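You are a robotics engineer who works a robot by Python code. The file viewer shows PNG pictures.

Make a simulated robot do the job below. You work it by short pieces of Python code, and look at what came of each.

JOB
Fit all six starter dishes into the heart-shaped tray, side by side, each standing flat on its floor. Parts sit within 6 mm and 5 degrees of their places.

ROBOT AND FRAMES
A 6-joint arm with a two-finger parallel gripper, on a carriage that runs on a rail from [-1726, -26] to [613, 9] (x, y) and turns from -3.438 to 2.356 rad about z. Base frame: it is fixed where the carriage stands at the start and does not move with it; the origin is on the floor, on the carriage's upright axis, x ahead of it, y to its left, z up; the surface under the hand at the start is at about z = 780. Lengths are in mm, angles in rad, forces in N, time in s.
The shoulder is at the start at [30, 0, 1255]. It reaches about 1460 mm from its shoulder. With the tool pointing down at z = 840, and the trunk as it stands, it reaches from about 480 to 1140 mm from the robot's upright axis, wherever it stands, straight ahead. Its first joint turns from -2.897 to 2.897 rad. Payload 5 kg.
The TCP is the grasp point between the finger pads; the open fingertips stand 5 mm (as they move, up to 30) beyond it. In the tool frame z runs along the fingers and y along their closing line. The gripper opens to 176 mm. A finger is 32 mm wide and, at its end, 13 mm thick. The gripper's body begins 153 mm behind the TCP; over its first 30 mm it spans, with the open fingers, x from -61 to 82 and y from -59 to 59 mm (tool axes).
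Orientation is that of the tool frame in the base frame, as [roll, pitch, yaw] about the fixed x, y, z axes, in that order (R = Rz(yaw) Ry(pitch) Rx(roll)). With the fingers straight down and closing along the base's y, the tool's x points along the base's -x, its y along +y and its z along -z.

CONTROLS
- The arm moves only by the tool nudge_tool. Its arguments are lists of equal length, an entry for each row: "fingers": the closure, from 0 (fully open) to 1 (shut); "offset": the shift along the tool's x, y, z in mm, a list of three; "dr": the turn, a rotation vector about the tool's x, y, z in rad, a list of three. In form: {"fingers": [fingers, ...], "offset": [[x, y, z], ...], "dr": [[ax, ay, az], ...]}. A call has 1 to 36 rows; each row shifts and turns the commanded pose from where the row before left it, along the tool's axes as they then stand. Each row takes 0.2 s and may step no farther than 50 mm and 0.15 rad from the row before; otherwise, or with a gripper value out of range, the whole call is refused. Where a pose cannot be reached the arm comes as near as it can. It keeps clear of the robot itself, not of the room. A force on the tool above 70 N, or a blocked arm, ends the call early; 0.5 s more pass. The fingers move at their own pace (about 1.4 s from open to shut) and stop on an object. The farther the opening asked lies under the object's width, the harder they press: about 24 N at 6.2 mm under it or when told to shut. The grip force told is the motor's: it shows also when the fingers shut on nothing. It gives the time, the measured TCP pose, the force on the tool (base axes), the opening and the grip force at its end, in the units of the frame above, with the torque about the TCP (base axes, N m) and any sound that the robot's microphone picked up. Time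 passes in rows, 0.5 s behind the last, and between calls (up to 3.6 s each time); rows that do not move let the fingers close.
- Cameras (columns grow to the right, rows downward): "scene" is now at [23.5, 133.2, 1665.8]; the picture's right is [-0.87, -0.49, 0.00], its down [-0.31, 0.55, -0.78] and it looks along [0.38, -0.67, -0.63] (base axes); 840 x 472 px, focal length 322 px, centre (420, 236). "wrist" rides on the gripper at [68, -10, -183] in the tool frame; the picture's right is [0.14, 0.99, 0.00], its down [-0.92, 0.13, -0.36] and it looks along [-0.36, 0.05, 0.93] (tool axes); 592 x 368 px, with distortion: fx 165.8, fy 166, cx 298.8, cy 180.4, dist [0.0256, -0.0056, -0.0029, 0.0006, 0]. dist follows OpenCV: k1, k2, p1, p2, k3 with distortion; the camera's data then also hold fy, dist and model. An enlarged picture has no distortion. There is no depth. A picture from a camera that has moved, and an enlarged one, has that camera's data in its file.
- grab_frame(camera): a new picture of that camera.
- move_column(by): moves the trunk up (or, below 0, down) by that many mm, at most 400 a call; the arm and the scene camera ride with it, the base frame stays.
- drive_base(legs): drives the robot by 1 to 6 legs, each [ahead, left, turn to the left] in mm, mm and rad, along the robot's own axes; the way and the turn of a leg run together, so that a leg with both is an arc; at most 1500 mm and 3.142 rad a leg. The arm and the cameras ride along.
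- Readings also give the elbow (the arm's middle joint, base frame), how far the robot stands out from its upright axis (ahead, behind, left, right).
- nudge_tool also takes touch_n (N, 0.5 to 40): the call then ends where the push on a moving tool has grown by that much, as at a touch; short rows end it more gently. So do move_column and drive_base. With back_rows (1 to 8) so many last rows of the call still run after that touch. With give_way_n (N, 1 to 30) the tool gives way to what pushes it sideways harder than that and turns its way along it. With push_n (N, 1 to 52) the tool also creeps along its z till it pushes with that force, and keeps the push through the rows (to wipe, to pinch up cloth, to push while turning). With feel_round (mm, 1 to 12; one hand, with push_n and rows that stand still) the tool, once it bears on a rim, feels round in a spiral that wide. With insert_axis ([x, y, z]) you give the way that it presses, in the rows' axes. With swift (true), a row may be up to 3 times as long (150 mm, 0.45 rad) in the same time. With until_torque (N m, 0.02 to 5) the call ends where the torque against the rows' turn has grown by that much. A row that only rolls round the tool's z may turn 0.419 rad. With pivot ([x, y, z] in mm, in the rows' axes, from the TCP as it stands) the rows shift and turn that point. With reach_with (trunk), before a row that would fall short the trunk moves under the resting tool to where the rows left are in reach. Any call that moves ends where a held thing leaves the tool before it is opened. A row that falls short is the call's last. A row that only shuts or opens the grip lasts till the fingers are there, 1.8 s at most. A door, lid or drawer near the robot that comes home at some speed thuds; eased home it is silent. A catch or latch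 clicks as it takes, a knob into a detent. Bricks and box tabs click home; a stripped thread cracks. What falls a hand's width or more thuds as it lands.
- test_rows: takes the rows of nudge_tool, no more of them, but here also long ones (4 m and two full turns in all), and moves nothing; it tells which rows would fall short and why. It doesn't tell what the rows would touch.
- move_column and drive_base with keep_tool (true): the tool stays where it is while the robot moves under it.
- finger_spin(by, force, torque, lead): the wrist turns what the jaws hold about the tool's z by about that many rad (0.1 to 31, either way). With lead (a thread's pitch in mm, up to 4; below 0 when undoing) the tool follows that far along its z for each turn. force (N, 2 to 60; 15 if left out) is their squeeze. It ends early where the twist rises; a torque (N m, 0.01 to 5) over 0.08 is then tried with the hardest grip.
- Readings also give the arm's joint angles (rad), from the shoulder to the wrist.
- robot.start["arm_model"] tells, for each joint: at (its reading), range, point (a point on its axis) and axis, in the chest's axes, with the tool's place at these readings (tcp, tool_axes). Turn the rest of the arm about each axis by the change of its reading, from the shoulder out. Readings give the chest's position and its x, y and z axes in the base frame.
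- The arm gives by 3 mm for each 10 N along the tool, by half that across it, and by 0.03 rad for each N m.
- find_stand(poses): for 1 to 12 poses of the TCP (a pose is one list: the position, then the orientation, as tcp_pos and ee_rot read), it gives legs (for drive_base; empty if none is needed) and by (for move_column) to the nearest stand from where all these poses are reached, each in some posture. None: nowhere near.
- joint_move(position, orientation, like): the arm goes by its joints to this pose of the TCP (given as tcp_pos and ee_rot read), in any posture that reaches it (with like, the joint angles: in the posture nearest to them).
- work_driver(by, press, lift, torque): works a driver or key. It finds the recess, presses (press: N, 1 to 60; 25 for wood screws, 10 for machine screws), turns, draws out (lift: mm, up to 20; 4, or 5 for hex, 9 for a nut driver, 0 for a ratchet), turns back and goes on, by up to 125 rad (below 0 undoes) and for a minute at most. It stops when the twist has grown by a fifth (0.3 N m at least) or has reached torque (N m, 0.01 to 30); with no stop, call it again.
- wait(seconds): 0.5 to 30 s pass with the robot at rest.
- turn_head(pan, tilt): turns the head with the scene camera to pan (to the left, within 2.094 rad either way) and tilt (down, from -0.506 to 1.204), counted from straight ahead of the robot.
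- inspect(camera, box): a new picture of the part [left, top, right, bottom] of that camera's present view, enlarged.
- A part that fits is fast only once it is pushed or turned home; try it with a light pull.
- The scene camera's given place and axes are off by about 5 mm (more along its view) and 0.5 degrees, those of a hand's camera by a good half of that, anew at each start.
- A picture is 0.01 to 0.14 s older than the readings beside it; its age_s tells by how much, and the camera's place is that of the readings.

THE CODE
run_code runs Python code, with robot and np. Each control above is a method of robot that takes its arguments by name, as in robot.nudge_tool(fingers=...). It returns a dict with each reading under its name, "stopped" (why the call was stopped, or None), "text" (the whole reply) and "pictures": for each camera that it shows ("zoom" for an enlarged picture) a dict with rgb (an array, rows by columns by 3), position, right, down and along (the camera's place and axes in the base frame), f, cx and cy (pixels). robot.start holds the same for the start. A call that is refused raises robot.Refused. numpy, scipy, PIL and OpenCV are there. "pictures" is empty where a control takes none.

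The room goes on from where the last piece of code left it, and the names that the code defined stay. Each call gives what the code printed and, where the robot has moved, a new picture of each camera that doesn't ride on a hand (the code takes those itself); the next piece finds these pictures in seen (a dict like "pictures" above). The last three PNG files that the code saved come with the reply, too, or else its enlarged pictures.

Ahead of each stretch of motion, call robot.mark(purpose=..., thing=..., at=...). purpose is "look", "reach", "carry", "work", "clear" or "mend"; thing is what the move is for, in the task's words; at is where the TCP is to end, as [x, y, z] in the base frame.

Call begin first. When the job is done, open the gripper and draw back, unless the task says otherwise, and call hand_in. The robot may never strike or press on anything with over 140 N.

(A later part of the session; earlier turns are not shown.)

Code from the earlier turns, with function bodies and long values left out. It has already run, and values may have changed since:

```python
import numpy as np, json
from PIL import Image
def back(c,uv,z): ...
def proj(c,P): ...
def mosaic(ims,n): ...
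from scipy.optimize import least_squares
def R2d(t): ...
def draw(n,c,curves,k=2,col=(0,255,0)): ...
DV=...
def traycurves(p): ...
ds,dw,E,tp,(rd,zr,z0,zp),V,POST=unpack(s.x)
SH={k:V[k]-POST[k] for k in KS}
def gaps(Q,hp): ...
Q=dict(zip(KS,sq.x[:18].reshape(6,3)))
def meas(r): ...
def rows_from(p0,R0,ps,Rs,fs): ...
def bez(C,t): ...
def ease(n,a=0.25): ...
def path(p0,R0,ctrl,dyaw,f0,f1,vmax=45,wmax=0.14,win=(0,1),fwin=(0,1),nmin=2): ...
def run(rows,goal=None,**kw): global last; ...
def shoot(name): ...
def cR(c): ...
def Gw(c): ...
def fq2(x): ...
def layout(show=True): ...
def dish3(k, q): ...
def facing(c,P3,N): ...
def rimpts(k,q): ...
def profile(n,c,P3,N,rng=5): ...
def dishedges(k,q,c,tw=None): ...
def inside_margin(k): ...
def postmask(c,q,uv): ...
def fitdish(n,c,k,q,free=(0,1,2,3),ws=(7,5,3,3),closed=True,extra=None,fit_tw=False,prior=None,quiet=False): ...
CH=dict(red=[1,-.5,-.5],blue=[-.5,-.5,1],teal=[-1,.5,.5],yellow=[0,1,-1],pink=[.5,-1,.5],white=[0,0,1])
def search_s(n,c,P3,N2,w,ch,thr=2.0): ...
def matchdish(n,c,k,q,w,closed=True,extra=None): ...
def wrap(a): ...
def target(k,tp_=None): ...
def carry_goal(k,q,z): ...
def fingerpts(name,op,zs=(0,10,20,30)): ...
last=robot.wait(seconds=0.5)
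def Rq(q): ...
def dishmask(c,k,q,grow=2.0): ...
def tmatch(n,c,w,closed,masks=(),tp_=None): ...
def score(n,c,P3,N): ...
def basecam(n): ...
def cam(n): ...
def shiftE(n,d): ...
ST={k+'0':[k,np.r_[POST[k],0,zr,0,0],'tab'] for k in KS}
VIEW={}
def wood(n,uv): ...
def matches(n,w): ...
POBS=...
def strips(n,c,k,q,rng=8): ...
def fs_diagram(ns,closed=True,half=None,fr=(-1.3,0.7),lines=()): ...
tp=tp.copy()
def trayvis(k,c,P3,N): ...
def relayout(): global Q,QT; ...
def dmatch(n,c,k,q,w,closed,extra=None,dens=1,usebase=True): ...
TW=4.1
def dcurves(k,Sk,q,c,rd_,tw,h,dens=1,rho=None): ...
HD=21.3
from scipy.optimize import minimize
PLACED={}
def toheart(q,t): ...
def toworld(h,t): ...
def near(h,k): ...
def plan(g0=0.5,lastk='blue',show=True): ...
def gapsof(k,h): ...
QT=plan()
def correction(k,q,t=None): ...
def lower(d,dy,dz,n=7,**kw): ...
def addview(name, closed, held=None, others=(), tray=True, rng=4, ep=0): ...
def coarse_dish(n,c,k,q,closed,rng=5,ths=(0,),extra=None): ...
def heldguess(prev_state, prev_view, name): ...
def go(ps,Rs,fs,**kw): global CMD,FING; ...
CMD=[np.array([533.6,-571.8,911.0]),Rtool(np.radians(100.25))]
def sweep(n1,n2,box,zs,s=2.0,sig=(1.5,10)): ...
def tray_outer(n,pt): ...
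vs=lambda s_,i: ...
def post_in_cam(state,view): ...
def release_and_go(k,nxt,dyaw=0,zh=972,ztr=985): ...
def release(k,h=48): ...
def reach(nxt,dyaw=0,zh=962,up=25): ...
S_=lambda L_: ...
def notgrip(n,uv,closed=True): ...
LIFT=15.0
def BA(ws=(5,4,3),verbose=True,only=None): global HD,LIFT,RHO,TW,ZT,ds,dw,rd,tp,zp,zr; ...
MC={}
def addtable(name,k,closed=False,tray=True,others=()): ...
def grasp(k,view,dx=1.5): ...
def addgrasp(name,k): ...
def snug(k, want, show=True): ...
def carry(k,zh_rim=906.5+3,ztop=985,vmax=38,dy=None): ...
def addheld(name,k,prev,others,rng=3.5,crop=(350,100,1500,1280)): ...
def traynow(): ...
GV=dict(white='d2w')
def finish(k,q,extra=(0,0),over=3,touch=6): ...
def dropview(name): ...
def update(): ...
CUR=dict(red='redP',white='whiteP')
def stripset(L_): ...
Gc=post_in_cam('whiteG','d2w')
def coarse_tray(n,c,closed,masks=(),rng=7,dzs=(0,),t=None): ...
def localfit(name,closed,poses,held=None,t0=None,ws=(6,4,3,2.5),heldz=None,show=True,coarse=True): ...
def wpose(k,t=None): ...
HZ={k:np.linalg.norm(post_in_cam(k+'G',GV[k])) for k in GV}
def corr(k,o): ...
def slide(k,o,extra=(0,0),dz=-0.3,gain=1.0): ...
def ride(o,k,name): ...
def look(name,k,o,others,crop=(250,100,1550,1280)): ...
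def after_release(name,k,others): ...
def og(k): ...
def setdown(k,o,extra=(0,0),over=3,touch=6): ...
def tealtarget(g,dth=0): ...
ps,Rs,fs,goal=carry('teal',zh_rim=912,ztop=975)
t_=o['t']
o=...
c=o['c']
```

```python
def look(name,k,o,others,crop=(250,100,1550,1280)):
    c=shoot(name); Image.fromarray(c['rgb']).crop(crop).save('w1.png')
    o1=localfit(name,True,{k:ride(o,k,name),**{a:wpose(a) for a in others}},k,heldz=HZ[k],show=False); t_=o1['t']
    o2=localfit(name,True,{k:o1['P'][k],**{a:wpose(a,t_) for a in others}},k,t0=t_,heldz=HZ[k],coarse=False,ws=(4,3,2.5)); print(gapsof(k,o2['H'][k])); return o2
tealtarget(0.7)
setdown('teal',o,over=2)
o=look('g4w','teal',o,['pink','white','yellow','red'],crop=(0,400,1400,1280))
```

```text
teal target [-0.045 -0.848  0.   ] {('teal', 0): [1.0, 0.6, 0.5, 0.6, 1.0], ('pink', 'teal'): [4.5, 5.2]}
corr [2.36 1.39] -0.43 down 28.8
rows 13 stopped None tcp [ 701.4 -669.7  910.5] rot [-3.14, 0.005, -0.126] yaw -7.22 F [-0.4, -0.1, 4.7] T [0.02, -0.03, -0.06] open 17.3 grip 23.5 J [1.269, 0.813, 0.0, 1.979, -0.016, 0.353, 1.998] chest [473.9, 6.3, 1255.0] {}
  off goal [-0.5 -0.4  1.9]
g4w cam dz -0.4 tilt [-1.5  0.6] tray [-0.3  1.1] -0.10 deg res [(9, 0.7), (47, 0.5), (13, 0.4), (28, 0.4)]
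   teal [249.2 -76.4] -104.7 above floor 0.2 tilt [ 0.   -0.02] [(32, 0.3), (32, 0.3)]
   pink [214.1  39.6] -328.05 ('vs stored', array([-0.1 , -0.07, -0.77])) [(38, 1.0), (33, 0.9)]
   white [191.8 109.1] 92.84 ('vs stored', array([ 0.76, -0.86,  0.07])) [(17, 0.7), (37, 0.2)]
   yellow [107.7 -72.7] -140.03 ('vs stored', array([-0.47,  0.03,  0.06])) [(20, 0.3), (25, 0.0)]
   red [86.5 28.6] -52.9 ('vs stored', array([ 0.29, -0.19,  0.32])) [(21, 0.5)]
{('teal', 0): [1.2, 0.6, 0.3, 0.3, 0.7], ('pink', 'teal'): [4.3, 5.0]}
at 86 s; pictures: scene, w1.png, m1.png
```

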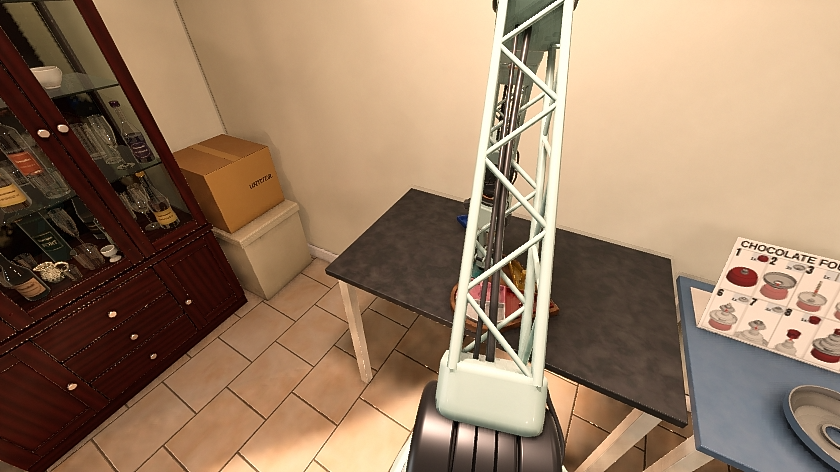

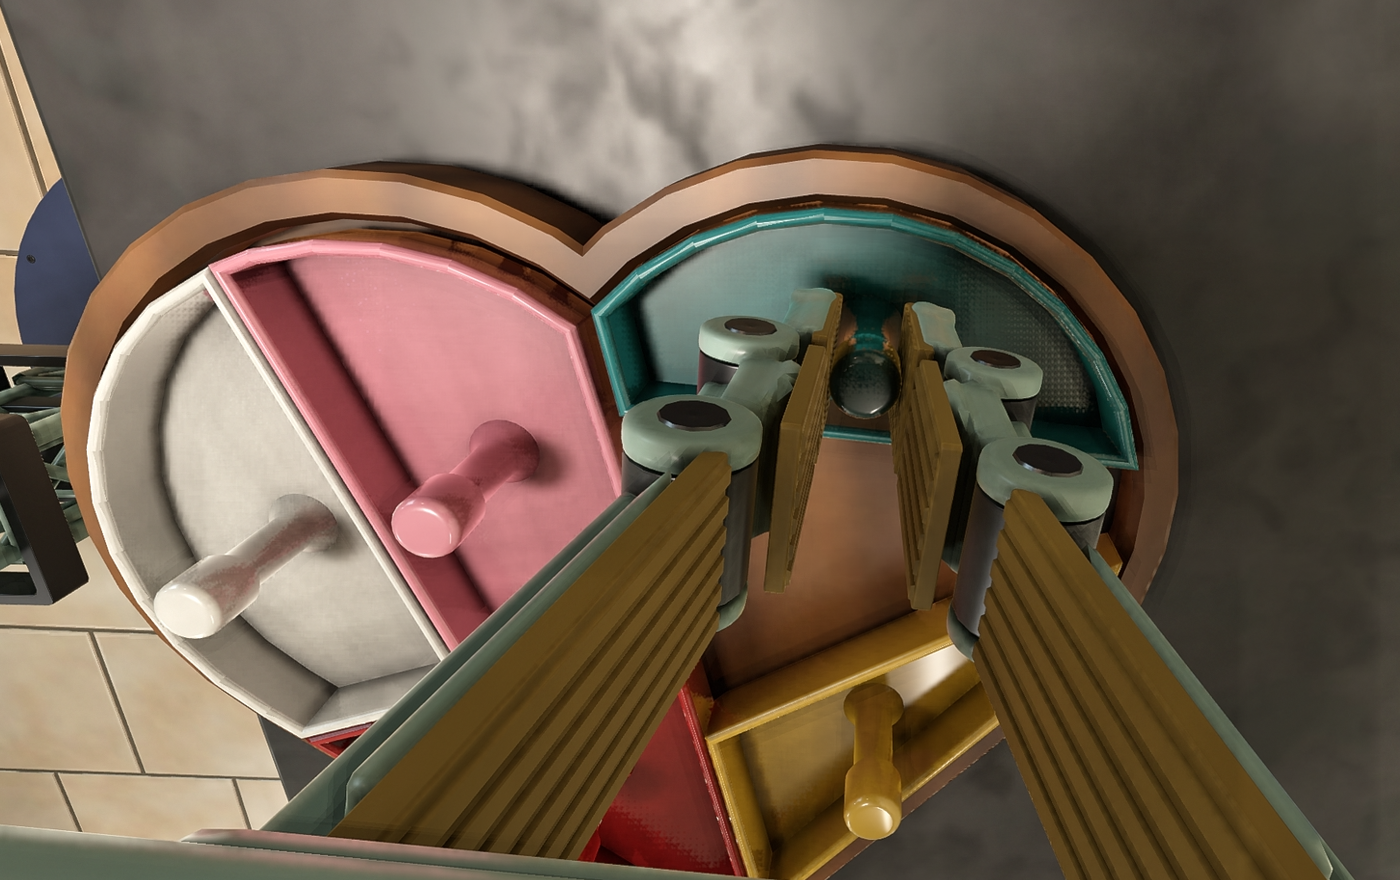

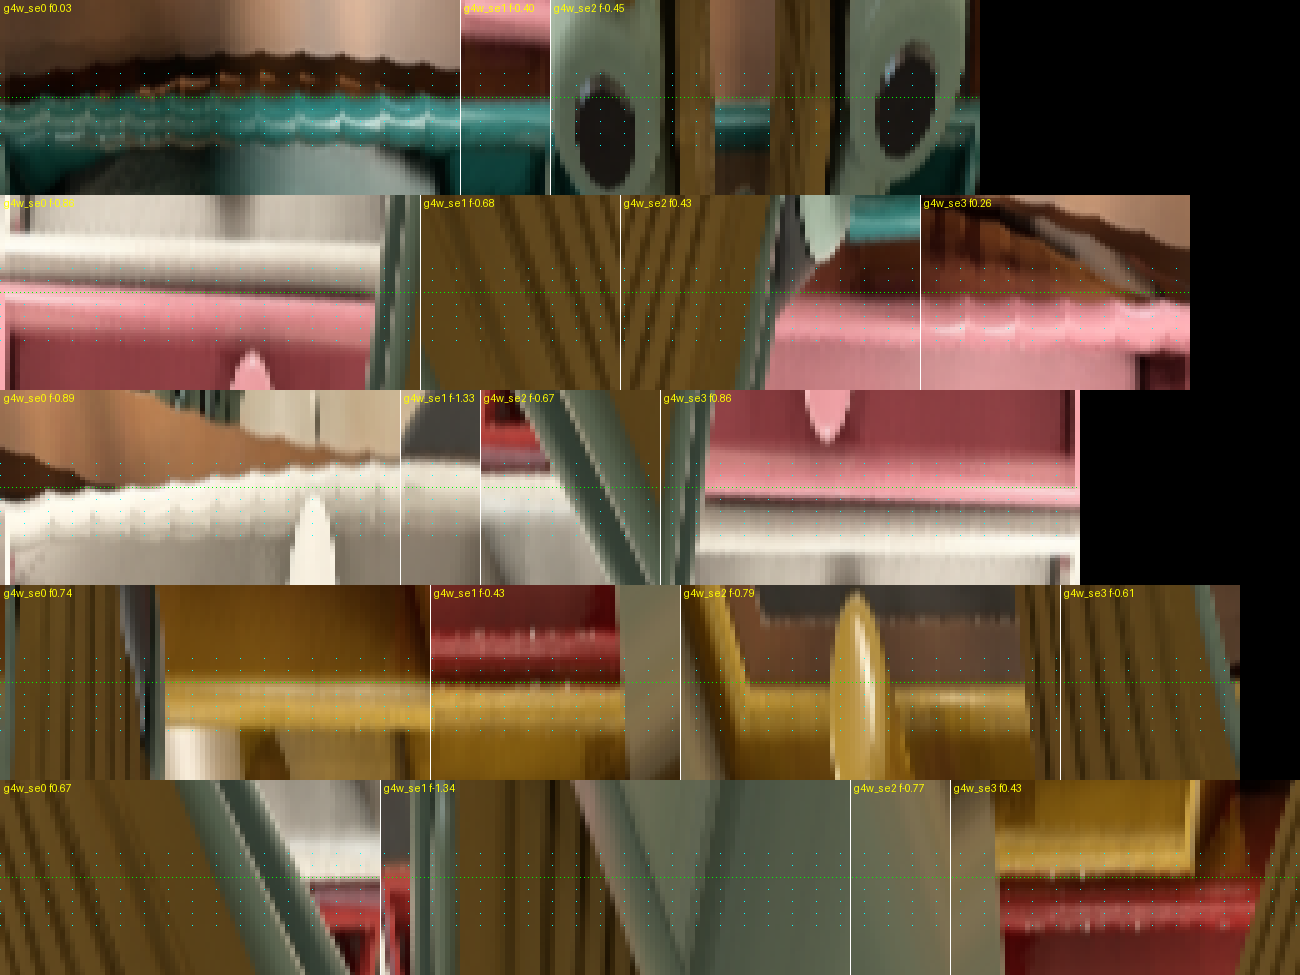

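```python
PLACED['teal']=o['H']['teal']
def bluetarget():
    def allg(h):
        Q_={a:near(b,a) for a,b in PLACED.items()}; Q_['blue']=h; gw,gd=gaps(Q_,tp[3:6]); return np.concatenate([v for key,v in {**gw,**gd}.items() if 'blue' in key])
    s=minimize(lambda x:np.exp(-1.5*allg(Q['blue']+x*[1,1,.01])).sum(),np.zeros(3),method='Nelder-Mead',options=dict(xatol=1e-3,fatol=1e-6,initial_simplex=np.r_[np.zeros((1,3)),np.eye(3)]))
    QT['blue']=Q['blue']+s.x*[1,1,.01]; print('blue target',s.x.round(2),gapsof('blue',QT['blue']))
bluetarget()
```

```text
blue target [-0.28  0.53  0.34] {('blue', 1): [2.1, 2.1, 2.1, 2.1, 2.2], ('red', 'blue'): [1.0, 2.0], ('pink', 'blue'): [1.8, 4.6], ('yellow', 'blue'): [3.6, 0.9], ('blue', 'teal'): [1.3, 1.3]}
at 86 s; pictures: none, as the robot has not moved
```

```python
def after_release(name,k,others,crop=(0,300,1500,1280)):
    c=shoot(name); Image.fromarray(c['rgb']).crop(crop).save('w1.png')
    o1=localfit(name,False,{a:wpose(a) for a in [k]+others},show=False); t_=o1['t']
    o=localfit(name,False,{a:wpose(a,t_) for a in [k]+others},t0=t_,coarse=False,ws=(4,3,2.5))
    n=name+'_s'; E[name]=np.zeros(6); shiftE(n,[*(tp[:2]+R2d(tp[2])@[180,0]-o['t'][:2]-R2d(o['t'][2])@[180,0]),0])
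    ST[k+'P']=[k,np.r_[toworld(o['H'][k],tp),zr+LIFT,0,0],'in']; CUR[k]=k+'P'
    VIEW[n]=dict(closed=False,st=[CUR[a] for a in [k]+others],tray=True,held=None); return o
release('teal'); o=after_release('g5w','teal',['yellow','pink','white','red'])
reach('blue'); c=shoot('h1w'); Image.fromarray(c['rgb']).crop((400,250,1400,1100)).save('w2.png')
addtable('h1w','blue',tray=False)
BA(ws=(5,4,3,2.5),only=['g5w','h1w']); update(); relayout(); bluetarget()
stripset([('g5w','tealP'),('g5w','yellowP'),('h1w','blue0')])
```

```text
rows 5 stopped None tcp [ 701.6 -670.6  957.8] rot [3.141, 0.005, -0.126] yaw -7.22 F [-0.5, 0.0, 0.4] T [-0.02, -0.01, 0.0] open 35.2 grip 0.1 J [1.269, 0.745, 0.0, 1.979, -0.012, 0.417, 1.997] chest [473.9, 6.4, 1255.0] {}
  off goal [-0.3 -1.3  1.2]
g5w cam dz 0.2 tilt [-1.5 -0.6] tray [ 0.4 -0.4] -0.09 deg res [(6, 0.3), (44, 0.5), (24, 0.5)]
   teal [249.2 -76.2] -104.59 ('vs stored', array([0.08, 0.14, 0.1 ])) [(28, 0.2), (32, 0.3)]
   yellow [108.5 -72.8] -140.15 ('vs stored', array([ 0.4 , -0.07, -0.07])) [(52, 0.3), (26, 0.5)]
   pink [214.6  39.3] -326.92 ('vs stored', array([ 0.35, -0.37,  0.36])) [(34, 0.5), (29, 0.8)]
   white [191.8 109.8] 91.69 ('vs stored', array([ 0.8 , -0.19, -1.07])) [(43, 0.2), (29, 0.8)]
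   red [87.1 28.2] -53.43 ('vs stored', array([ 0.91, -0.56, -0.21])) [(7, 0.0), (32, 0.4)]
rows 8 stopped None tcp [ 824.5 -928.5  963.2] rot [3.141, -0.002, -0.126] yaw -7.22 F [0.4, -0.1, 1.1] T [-0.03, -0.01, 0.01] open 41.4 grip 0.0 J [1.227, 1.047, 0.0, 1.168, 0.002, 0.925, 2.026] chest [473.9, 6.2, 1255.0] {}
  off goal [-0.7 -0.6  1.2]
shift [ 2.  -0.5]
dw [2.635  2.3554 0.719  0.0038 0.0045 0.0013] 
tp [ 449.831 -606.167    0.05   195.908   64.955   92.45    13.35   858.032  870.157  874.259    2.353    1.949] 
g [ 90.98   4.09  19.06 847.28  47.66   0.35  15.39] {}
g5w [-0.5 -0.1 -0.2] [-0.4  1.3  0.2] | h1w [-0.1  1.   0.5] [-0.6 -0.  -0.1] | 
g5w_s tray [('cham', 3, 0.2, 0.2), ('itop', 32, 0.3, 0.4), ('sh', 25, -0.0, 0.3)]
g5w_s tealP [('out', 28, 0.0, 0.3), ('inn', 32, 0.2, 0.3)]
g5w_s yellowP [('out', 52, -0.2, 0.3), ('inn', 26, 0.2, 0.3)]
g5w_s pinkP [('out', 35, -0.1, 0.1), ('inn', 29, -1.0, 1.1)]
g5w_s whiteP [('out', 42, 0.1, 0.4), ('inn', 22, 0.3, 0.4)]
g5w_s redP [('out', 7, 0.2, 0.2), ('inn', 32, -0.5, 0.6)]
h1w_s blue0 [('out', 40, -0.0, 0.0), ('inn', 36, -0.0, 0.0)]
blue0 [ 825.6 -928. ] 0.0 866.3 [0. 0.] | redP [ 534.5 -573.1] -50.38 881.7 [0. 0.] | whiteP [ 635.1 -486.7] 95.64 881.7 [0. 0.] | pinkP [ 661.9 -555.9] 35.54 881.7 [0. 0.] | yellowP [ 561.4 -673.5] -137.29 881.7 [0. 0.] | tealP [ 702.4 -669.9] -101.82 881.7 [0. 0.] | 

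gaps [1.1704 1.0484]
{('red', 1): [1.1, 1.1, 1.0, 0.9, 0.8], ('red', 2): [1.4, 1.3, 1.3, 1.3, 1.3], ('blue', 1): [1.6, 1.6, 1.6, 1.6, 1.6], ('teal', 0): [1.6, 1.1, 0.6, 0.4, 0.5], ('white', 0): [1.8, 1.8, 1.8, 1.6, 1.5], ('white', 1): [1.4, 1.3, 1.2, 1.1, 1.0], ('pink', 3): [0.3, 0.5, 0.8, 1.2, 1.6], ('yellow', 2): [0.6, 0.6, 0.6, 0.6, 0.6], ('yellow', 3): [0.7, 1.0, 1.4, 1.8, 2.3], ('red', 'yellow'): [1.3, 0.9], ('red', 'blue'): [0.3, 1.1], ('red', 'pink'): [0.5, 0.9], ('red', 'white'): [1.3, 1.4], ('pink', 'white'): [1.6, 1.4], ('pink', 'blue'): [0.9, 2.3], ('pink', 'teal'): [1.2, 1.4], ('yellow', 'blue'): [1.5, -0.4], ('blue', 'teal'): [0.9, 0.3]}
blue target [-0.55  0.55  0.25] {('blue', 1): [2.1, 2.1, 2.1, 2.2, 2.2], ('red', 'blue'): [1.0, 1.9], ('pink', 'blue'): [1.7, 4.0], ('yellow', 'blue'): [3.2, 0.9], ('blue', 'teal'): [1.3, 1.3]}
at 90 s; pictures: scene, w1.png, w2.png, m1.png
```

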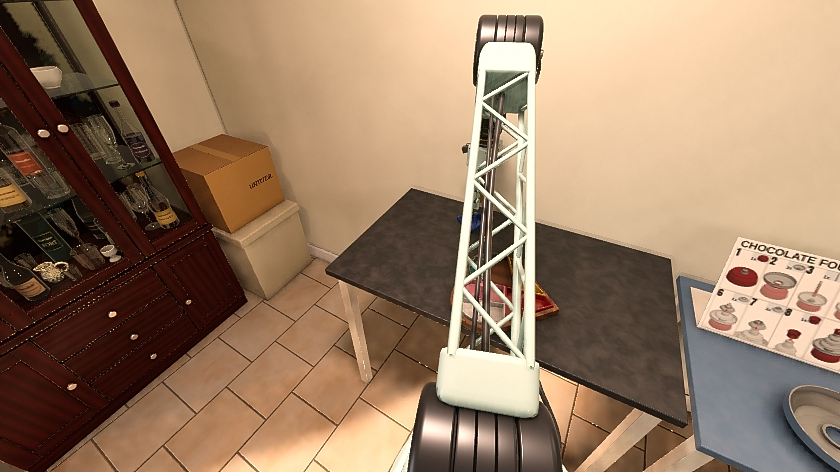

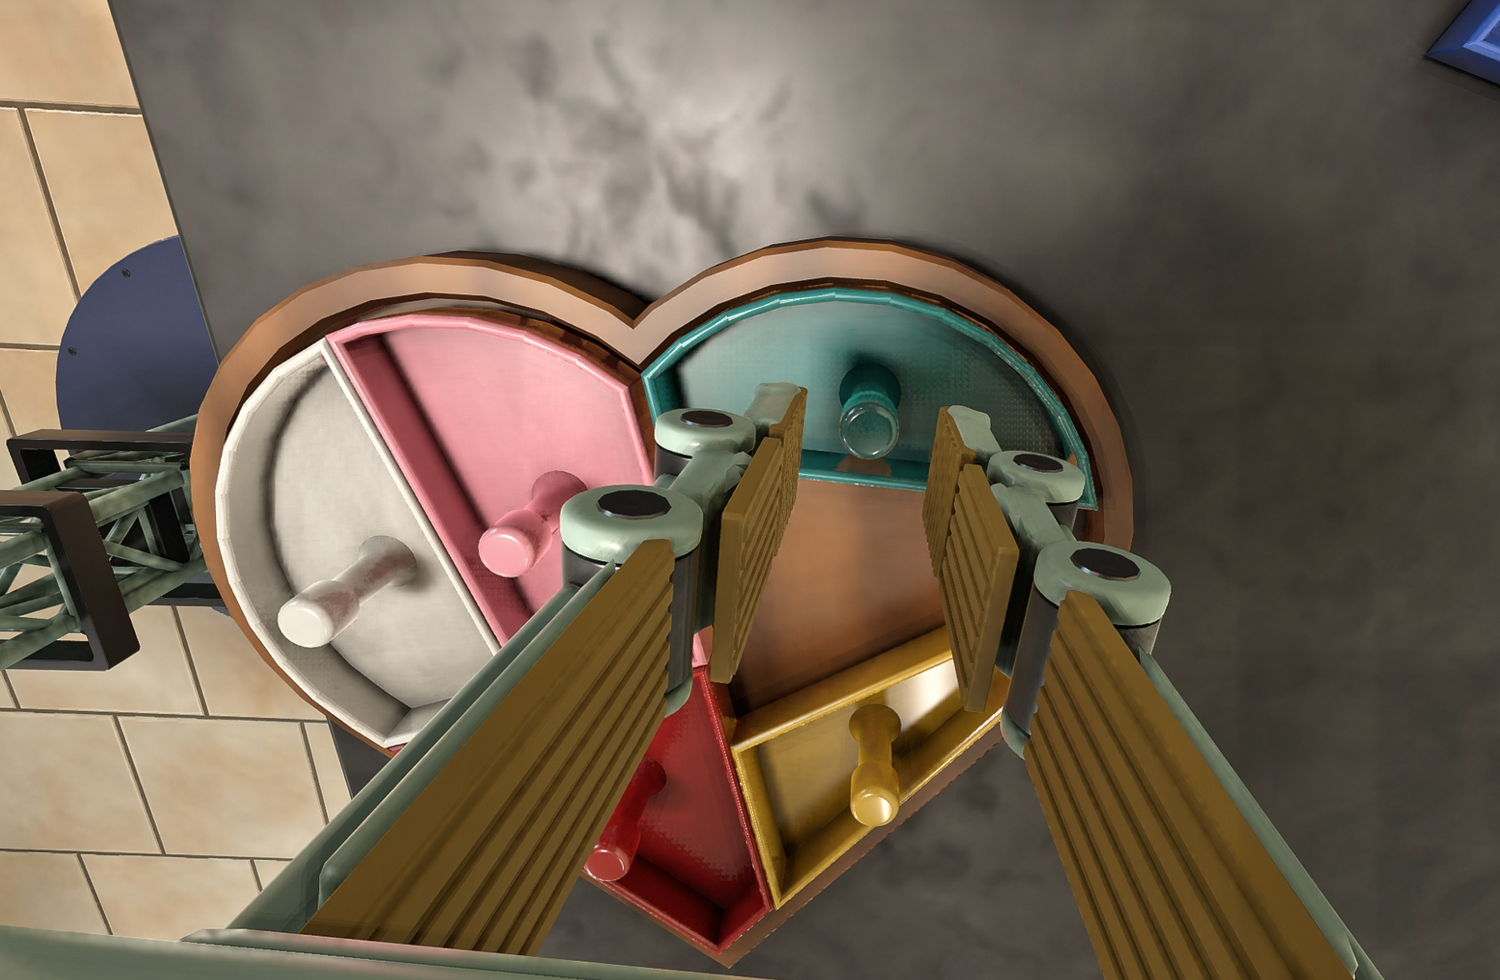

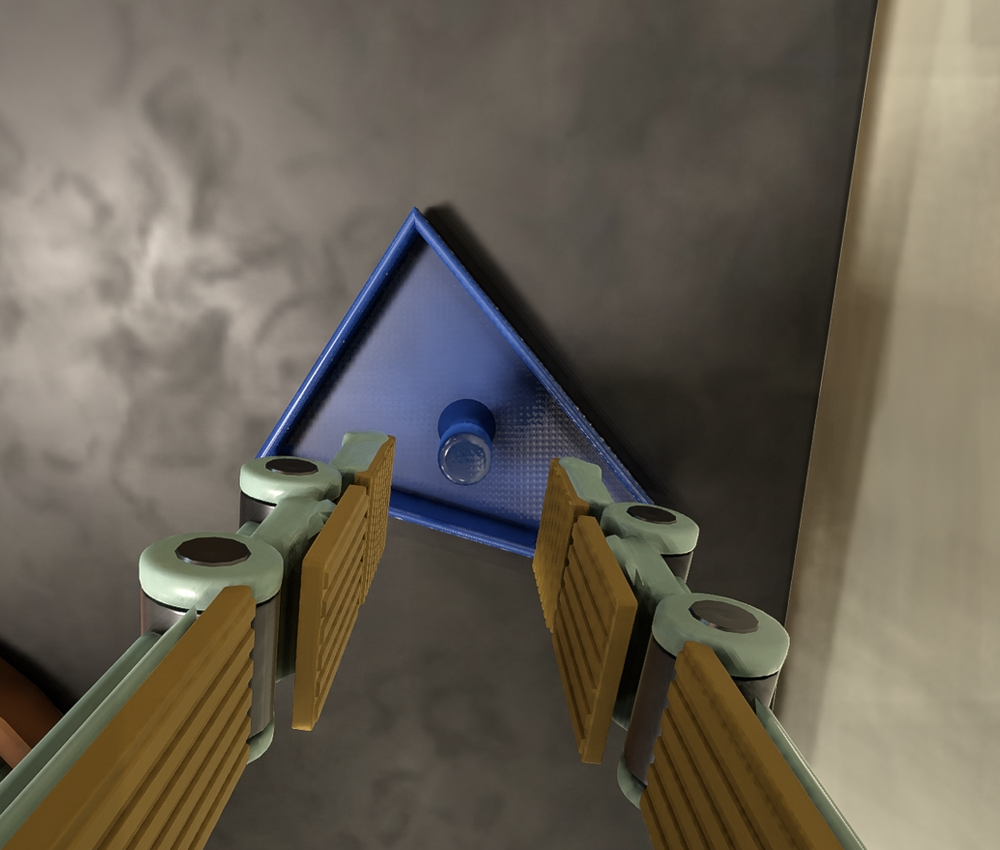

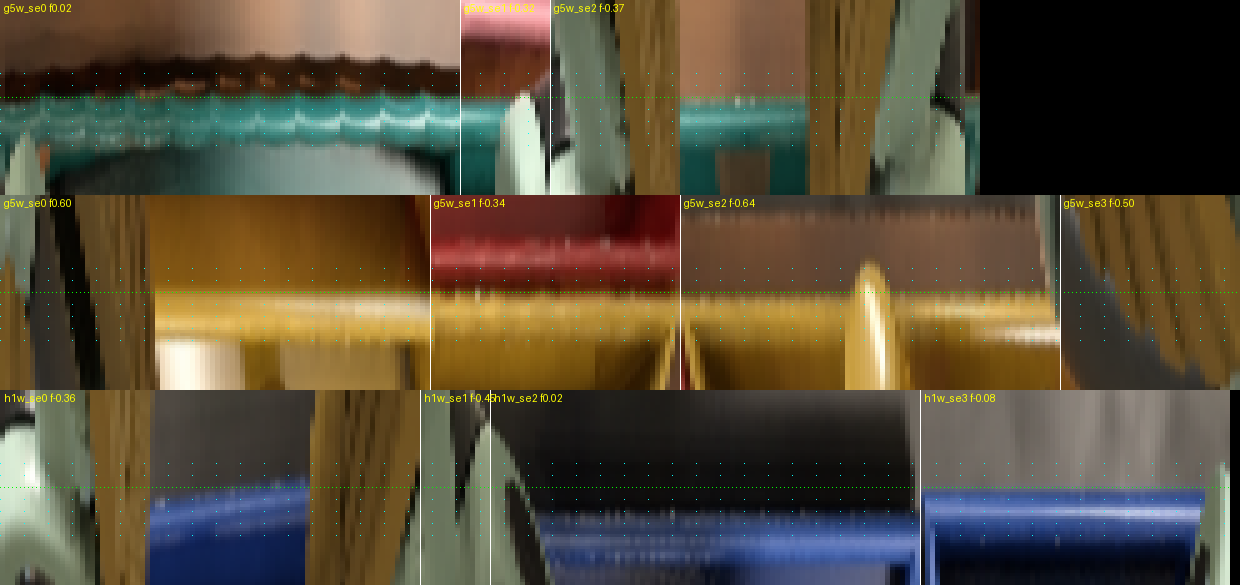

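```python
print(SH['blue'].round(1).tolist(),(V['blue']-POST['blue']).round(1).tolist())
SH['blue']=(V['blue']-POST['blue']).copy()
POBS['h1w_s']=dict(Bp=(864,709))
E['h1w']=np.zeros(6); q=ST['blue0'][1]; print('post',back(cam('h1w_s'),[864,709],zp),q[:2])
qq=coarse_dish('h1w_s',cam('h1w_s'),'blue',q,False,rng=5); print(qq-q); shiftE('h1w_s',[*(q-qq)[:2],0])
im0=strips('h1w_s',cam('h1w_s'),'blue',q)
for n in DV['blue']: MC.pop(n,None)
BA(ws=(5,4,3,2.5),only=['h1w']); update(); relayout(); bluetarget(); print(SH['blue'].round(1).tolist())
mosaic([im0]+[strips(n,cam(n),*ST['blue0'][:2]) for n in ['h1w_s']+DV['blue']],1).save('m1.png')
```

```text
[[-17.4, 83.0], [-56.1, -64.9], [-36.5, -81.7], [77.1, 16.9]] [[-13.7, 79.6], [-57.2, -64.0], [-37.0, -82.1], [76.9, 16.6]]
post [[ 825.7811 -926.8742  894.9396]] [ 825.5886 -927.9656]
[0.  1.5 0.  0.  0.  0. ]
dw [2.7236 2.2736 0.7274 0.0039 0.0045 0.0014] 
tp [ 449.783 -606.051    0.05   195.834   64.929   92.415   13.342  858.114  870.234  874.335    2.352    1.942] 
g [ 90.94   4.09  19.13 847.33  47.65   0.37  15.38] {}
h1w [0.6 0.  0.7] [ 0.   0.4 -0. ] | 
h1w_s blue0 [('out', 41, -0.0, 0.0), ('inn', 34, -0.0, 0.5)]
blue0 [ 825.6 -927.7] 0.0 866.5 [0. 0.] | 

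gaps [1.1251 1.436 ]
{('red', 1): [1.3, 1.2, 1.1, 1.1, 1.0], ('red', 2): [1.1, 1.1, 1.1, 1.1, 1.0], ('blue', 1): [1.5, 1.5, 1.5, 1.5, 1.5], ('teal', 0): [1.3, 1.0, 0.8, 0.8, 1.0], ('white', 0): [1.4, 1.3, 1.3, 1.2, 1.3], ('white', 1): [1.2, 1.2, 1.1, 1.0, 0.9], ('pink', 3): [0.5, 0.6, 0.9, 1.1, 1.4], ('yellow', 2): [1.2, 1.1, 1.0, 0.8, 0.7], ('yellow', 3): [0.7, 0.9, 1.1, 1.3, 1.6], ('red', 'yellow'): [1.5, 1.4], ('red', 'blue'): [1.5, 1.5], ('red', 'pink'): [1.3, 1.2], ('red', 'white'): [1.7, 1.4], ('pink', 'white'): [1.5, 1.5], ('pink', 'blue'): [1.6, 1.9], ('pink', 'teal'): [1.4, 1.5], ('yellow', 'blue'): [1.3, 1.1], ('blue', 'teal'): [1.3, 1.2]}
blue target [-1.62  0.89  0.27] {('blue', 1): [2.3, 2.3, 2.4, 2.5, 2.6], ('red', 'blue'): [2.1, 2.1], ('pink', 'blue'): [1.9, 2.6], ('yellow', 'blue'): [2.6, 2.5], ('blue', 'teal'): [1.8, 4.5]}
[[-13.5, 79.8], [-56.9, -64.3], [-37.1, -81.8], [76.9, 16.7]]
at 90 s; pictures: m1.png
```

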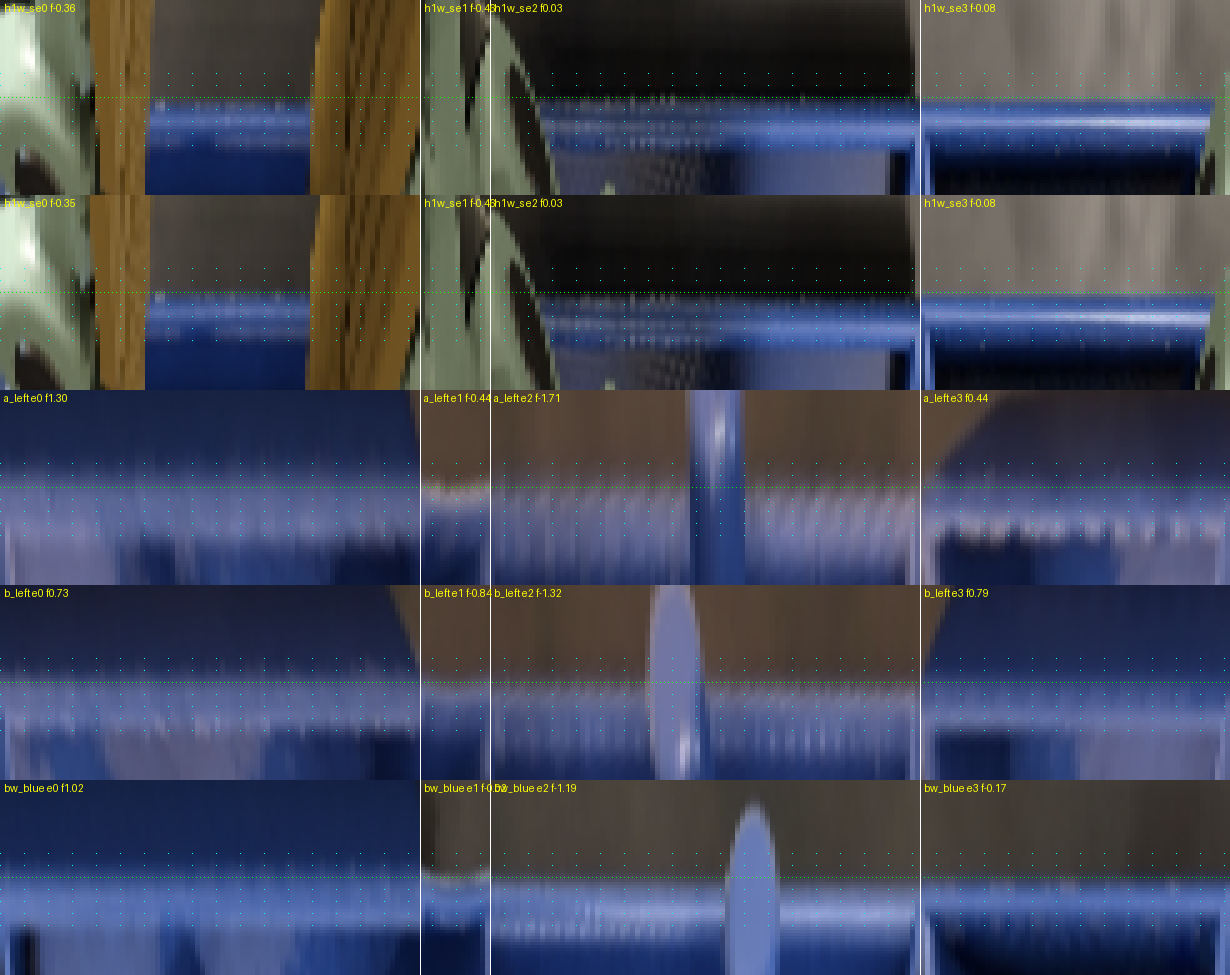

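```python
grasp('blue','h1w',dx=-0.5); addgrasp('h2w','blue'); GV['blue']='h2w'; BA(ws=(3.5,2.5),only=['h2w']); print(post_in_cam('blueG','h2w'),Gc)
update(); HZ['blue']=np.linalg.norm(post_in_cam('blueG','h2w')); bluetarget()
stripset([('h2w','blueG')])
ps,Rs,fs,goal=carry('blue',zh_rim=911.5,ztop=990,vmax=32)
print(robot.test_rows(**rows_from(*CMD,ps,Rs,fs))['text'])
```

```text
move [ -0.1   1.  -67.7] goal [ 825.1 -926.9  894.3]
rows 7 stopped None tcp [ 823.2 -929.8  895.2] rot [-3.135, 0.002, -0.126] yaw -7.22 F [0.9, 0.3, 0.3] T [-0.05, -0.01, 0.05] open 17.6 grip 23.4 J [1.229, 1.117, 0.0, 1.161, 0.002, 0.869, 2.025] chest [473.9, 6.1, 1255.0] {'mean force': [0.13, -0.06, 0.15]}
  off goal [-1.9 -2.9  0.9]
held shift [ 0.  -2.5  0.   0.   0.   0. ]
dw [2.7284 2.2791 0.7145 0.0039 0.0045 0.0014] 
tp [ 449.787 -606.047    0.05   195.821   64.925   92.409   13.341  858.16   870.279  874.38     2.352    1.942] 
g [ 90.93   4.09  19.13 847.38  47.64   0.36  15.37] {}
h2w [ 0.  -0.2  0.6] [0.1 0.  0. ] | 
h2w_s blueG [('out', 42, -0.0, 0.1), ('inn', 36, -0.1, 0.6)]
blueG [ 825.8 -930.4] 0.2 866.5 [0. 0.] | 
[ -3.0484 -15.9449 219.8863] [ -3.8144 -15.6386 220.4788]
blue target [-1.64  0.83  0.22] {('blue', 1): [2.3, 2.4, 2.4, 2.5, 2.6], ('red', 'blue'): [2.0, 2.1], ('pink', 'blue'): [1.9, 2.6], ('yellow', 'blue'): [2.4, 2.4], ('blue', 'teal'): [1.7, 4.5]}
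[ 630.9 -663.1  939.3] 44.3 [[825.0, -927.0, 897.0], [825.0, -927.0, 904.0], [825.0, -927.0, 912.0], [824.0, -925.0, 927.0], [818.0, -917.0, 948.0], [804.0, -898.0, 967.0], [787.0, -875.0, 979.0], [769.0, -851.0, 986.0], [751.0, -826.0, 990.0], [733.0, -801.0, 993.0], [714.0, -776.0, 994.0], [696.0, -751.0, 994.0], [678.0, -727.0, 992.0], [659.0, -702.0, 988.0], [642.0, -678.0, 978.0], [633.0, -666.0, 962.0], [631.0, -663.0, 947.0], [631.0, -663.0, 939.0], [631.0, -663.0, 939.0]]
least clearance 7.0
every row is in reach
at 93 s; pictures: scene, w1.png, m1.png
```

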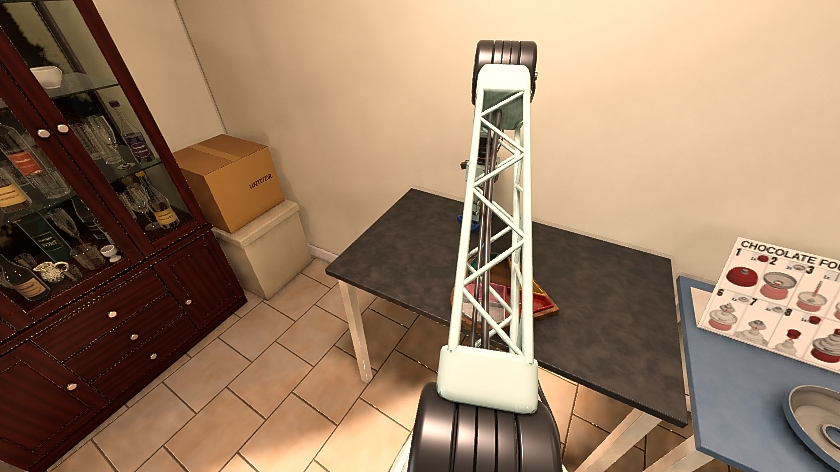

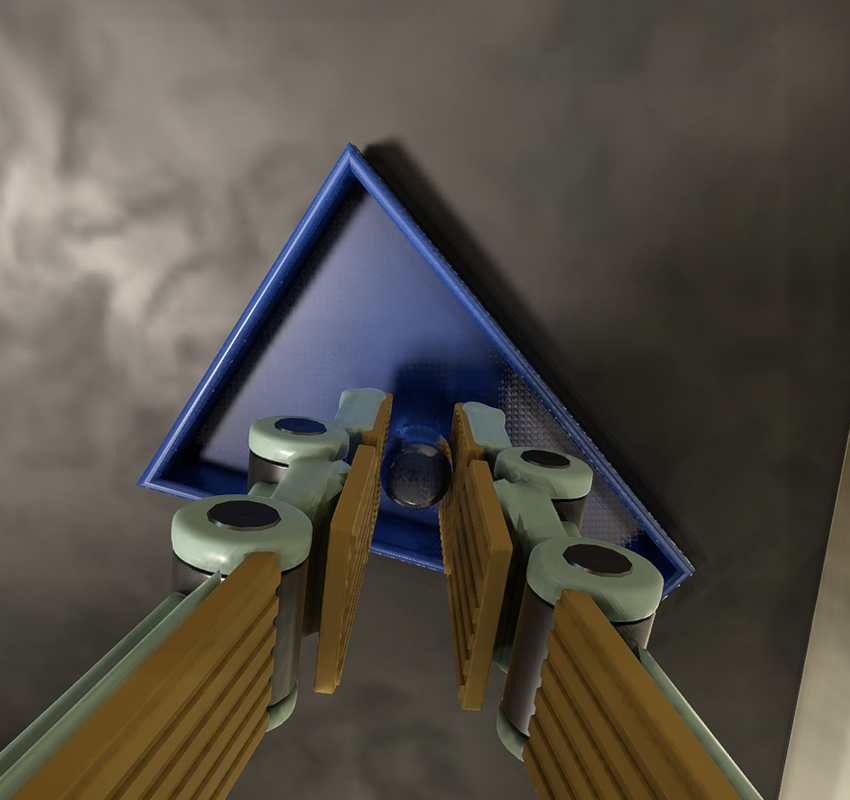

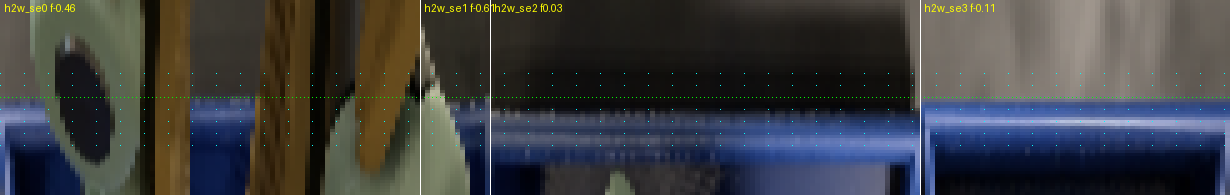

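```python
_dm=dmatch
def dmatch(n,c,k,q,w,closed,extra=None,dens=1,usebase=True):
    if k!='blue' or not n.endswith('_s'): return _dm(n,c,k,q,w,closed,extra,dens,usebase)
    C,N,f_,ids=dcurves(k,SH[k],q,c,rd,TW,HD,dens); X=C['out']; uv=proj(c,X)
    u,nr,ok=search_s(n,c,X,N,w,CH[k],thr=1.0); ok&=(f_<0.06)&postmask(c,q,uv)&notgrip(n,uv,closed)
    if extra is not None: ok&=extra(uv)
    return [('out',ok,u[ok],nr[ok])]
_dc=dcurves
def dcurves(k,Sk,q,c,rd_,tw,h,dens=1,rho=None):
    C,N,f_,ids=_dc(k,Sk,q,c,rd_,tw,h,dens,rho)
    if k=='blue': C['out']=C['out']-np.c_[N,0*f_]*(np.maximum(f_,0)*h*0.8)[:,None]
    return C,N,f_,ids
ST['blueG'][1][:2]+=[-0.7,0.5]
BA(ws=(6,4,2.5),only=['h1w','h2w']); update(); HZ['blue']=np.linalg.norm(post_in_cam('blueG','h2w')); relayout(); bluetarget(); print(HZ)
stripset([('h1w','blue0'),('h2w','blueG')])
```

```text
dw [2.7429 2.2587 0.7289 0.0039 0.0045 0.0015] 
tp [ 449.771 -606.019    0.05   195.823   64.924   92.409   13.34   858.09   870.21   874.311    2.351    1.94 ] 
g [ 90.94   4.08  19.15 847.3   47.61   0.37  15.38] {}
h1w [0.8 0.  0.2] [ 0.   0.5 -0.1] | h2w [-0.   0.1 -0.3] [-0.1 -0.1 -0. ] | 
h1w_s blue0 [('out', 78, -0.0, 0.1)]
h2w_s blueG [('out', 84, 0.0, 0.2)]
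blue0 [ 825.6 -927.9] 0.0 866.4 [0. 0.] | blueG [ 825.1 -929.8] 0.09 866.4 [0. 0.] | 

gaps [1.0572 1.6201]
{('red', 1): [1.2, 1.1, 1.1, 1.0, 1.0], ('red', 2): [1.0, 1.0, 1.0, 1.0, 1.0], ('blue', 1): [1.7, 1.6, 1.4, 1.3, 1.1], ('teal', 0): [1.2, 0.9, 0.8, 0.9, 1.2], ('white', 0): [1.3, 1.2, 1.1, 1.1, 1.2], ('white', 1): [1.1, 1.1, 1.0, 0.9, 0.8], ('pink', 3): [0.5, 0.6, 0.8, 1.0, 1.3], ('yellow', 2): [1.2, 1.1, 0.9, 0.8, 0.7], ('yellow', 3): [0.7, 0.9, 1.0, 1.2, 1.4], ('red', 'yellow'): [1.6, 1.6], ('red', 'blue'): [1.7, 1.7], ('red', 'pink'): [1.5, 1.3], ('red', 'white'): [1.9, 1.6], ('pink', 'white'): [1.6, 1.6], ('pink', 'blue'): [1.7, 2.0], ('pink', 'teal'): [1.6, 1.6], ('yellow', 'blue'): [1.5, 1.4], ('blue', 'teal'): [1.5, 1.5]}
blue target [-1.78  1.01  0.44] {('blue', 1): [2.5, 2.5, 2.4, 2.4, 2.3], ('red', 'blue'): [2.2, 2.2], ('pink', 'blue'): [2.0, 2.4], ('yellow', 'blue'): [2.9, 2.6], ('blue', 'teal'): [2.0, 5.2]}
{'white': np.float64(221.30131288652314), 'pink': np.float64(222.6882997889517), 'yellow': np.float64(220.19694259104273), 'teal': np.float64(221.27372403032345), 'blue': np.float64(221.59410605687074)}
at 93 s; pictures: m1.png
```

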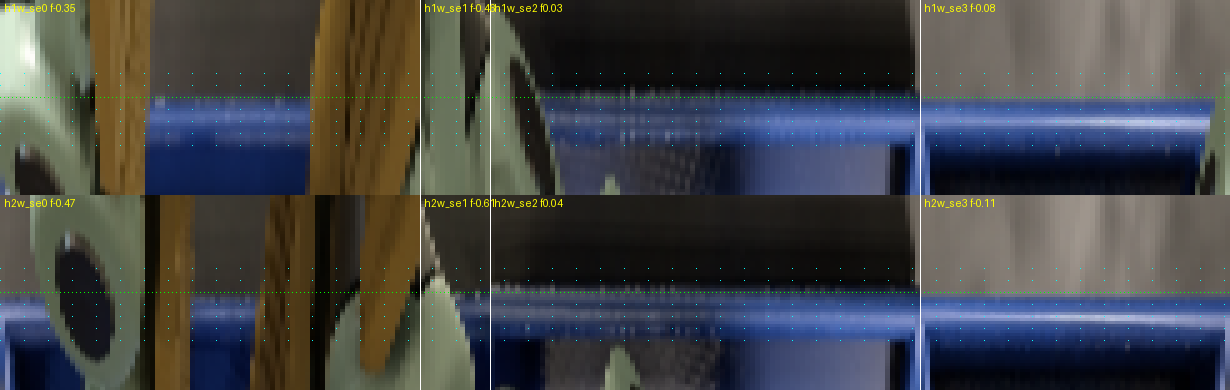

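```python
ps,Rs,fs,goal=carry('blue',zh_rim=911.5,ztop=990,vmax=32)
# the hand stands 2 to 3 mm off its aim here; take that out of the in-hand offset
fix=np.r_[R2d(np.radians(44))@(meas(last)[0]-CMD[0])[:2]*0.7,0]; n_=len(ps); ps=[p_+fix*min(1,i/(n_-5)) for i,p_ in enumerate(ps)]; print(fix)
robot.mark(purpose='carry',thing='blue starter dish',at=ps[-1].tolist())
go(ps,Rs,fs)
if last['stopped'] is None: o=look('h3w','blue',og('blue'),['teal','pink','red','yellow','white'],crop=(100,100,1500,1280))
```

```text
[ 632.  -663.   939.3] 44.6 [[825.0, -927.0, 897.0], [825.0, -927.0, 904.0], [825.0, -927.0, 912.0], [824.0, -925.0, 927.0], [818.0, -917.0, 948.0], [804.0, -898.0, 967.0], [787.0, -875.0, 979.0], [769.0, -851.0, 986.0], [751.0, -826.0, 990.0], [733.0, -801.0, 993.0], [715.0, -776.0, 994.0], [697.0, -751.0, 994.0], [678.0, -726.0, 992.0], [660.0, -702.0, 988.0], [643.0, -678.0, 978.0], [634.0, -666.0, 962.0], [632.0, -663.0, 947.0], [632.0, -663.0, 939.0], [632.0, -663.0, 939.0]]
least clearance 7.1
[ 0.486  -2.3719  0.    ]
rows 19 stopped None tcp [ 633.1 -665.3  939.6] rot [-3.14, -0.001, 0.65] yaw 37.24 F [-0.3, -0.1, -2.9] T [-0.02, -0.02, 0.02] open 17.6 grip 23.8 J [1.367, 0.754, 0.0, 2.028, 0.0, 0.361, 1.11] chest [473.9, 6.1, 1255.0] {}
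  off goal [0.6 0.1 0.3]
h3w cam dz 0.7 tilt [ 0.1 -2.7] tray [0.9 0.2] 0.04 deg res [(13, 0.5), (36, 0.4)]
   blue [181.7 -67.4] 41.72 above floor 28.9 tilt [-0.06 -0.07] [(84, 0.2)]
   teal [249.5 -76.2] -104.77 ('vs stored', array([ 0.52,  0.05, -0.1 ])) [(98, 0.3), (42, 0.8)]
   pink [214.1  39.6] -327.21 ('vs stored', array([-0.21, -0.06,  0.11])) [(68, 0.4), (30, 0.2)]
   red [87. 29.] -53.01 ('vs stored', array([0.86, 0.24, 0.21])) [(57, 0.3), (69, 0.3)]
   yellow [108.  -72.5] -140.18 ('vs stored', array([-0.05,  0.32, -0.04])) [(35, 0.0)]
   white [190.7 110. ] 92.74 ('vs stored', array([-0.26, -0.05, -0.08])) [(44, 0.3), (35, 0.7)]
{('blue', 1): [3.3, 3.2, 3.1, 3.1, 2.9], ('red', 'blue'): [1.5, 1.5], ('pink', 'blue'): [1.3, 1.9], ('yellow', 'blue'): [3.6, 3.6], ('blue', 'teal'): [1.7, 4.6]}
at 97 s; pictures: scene, w1.png, m1.png
```

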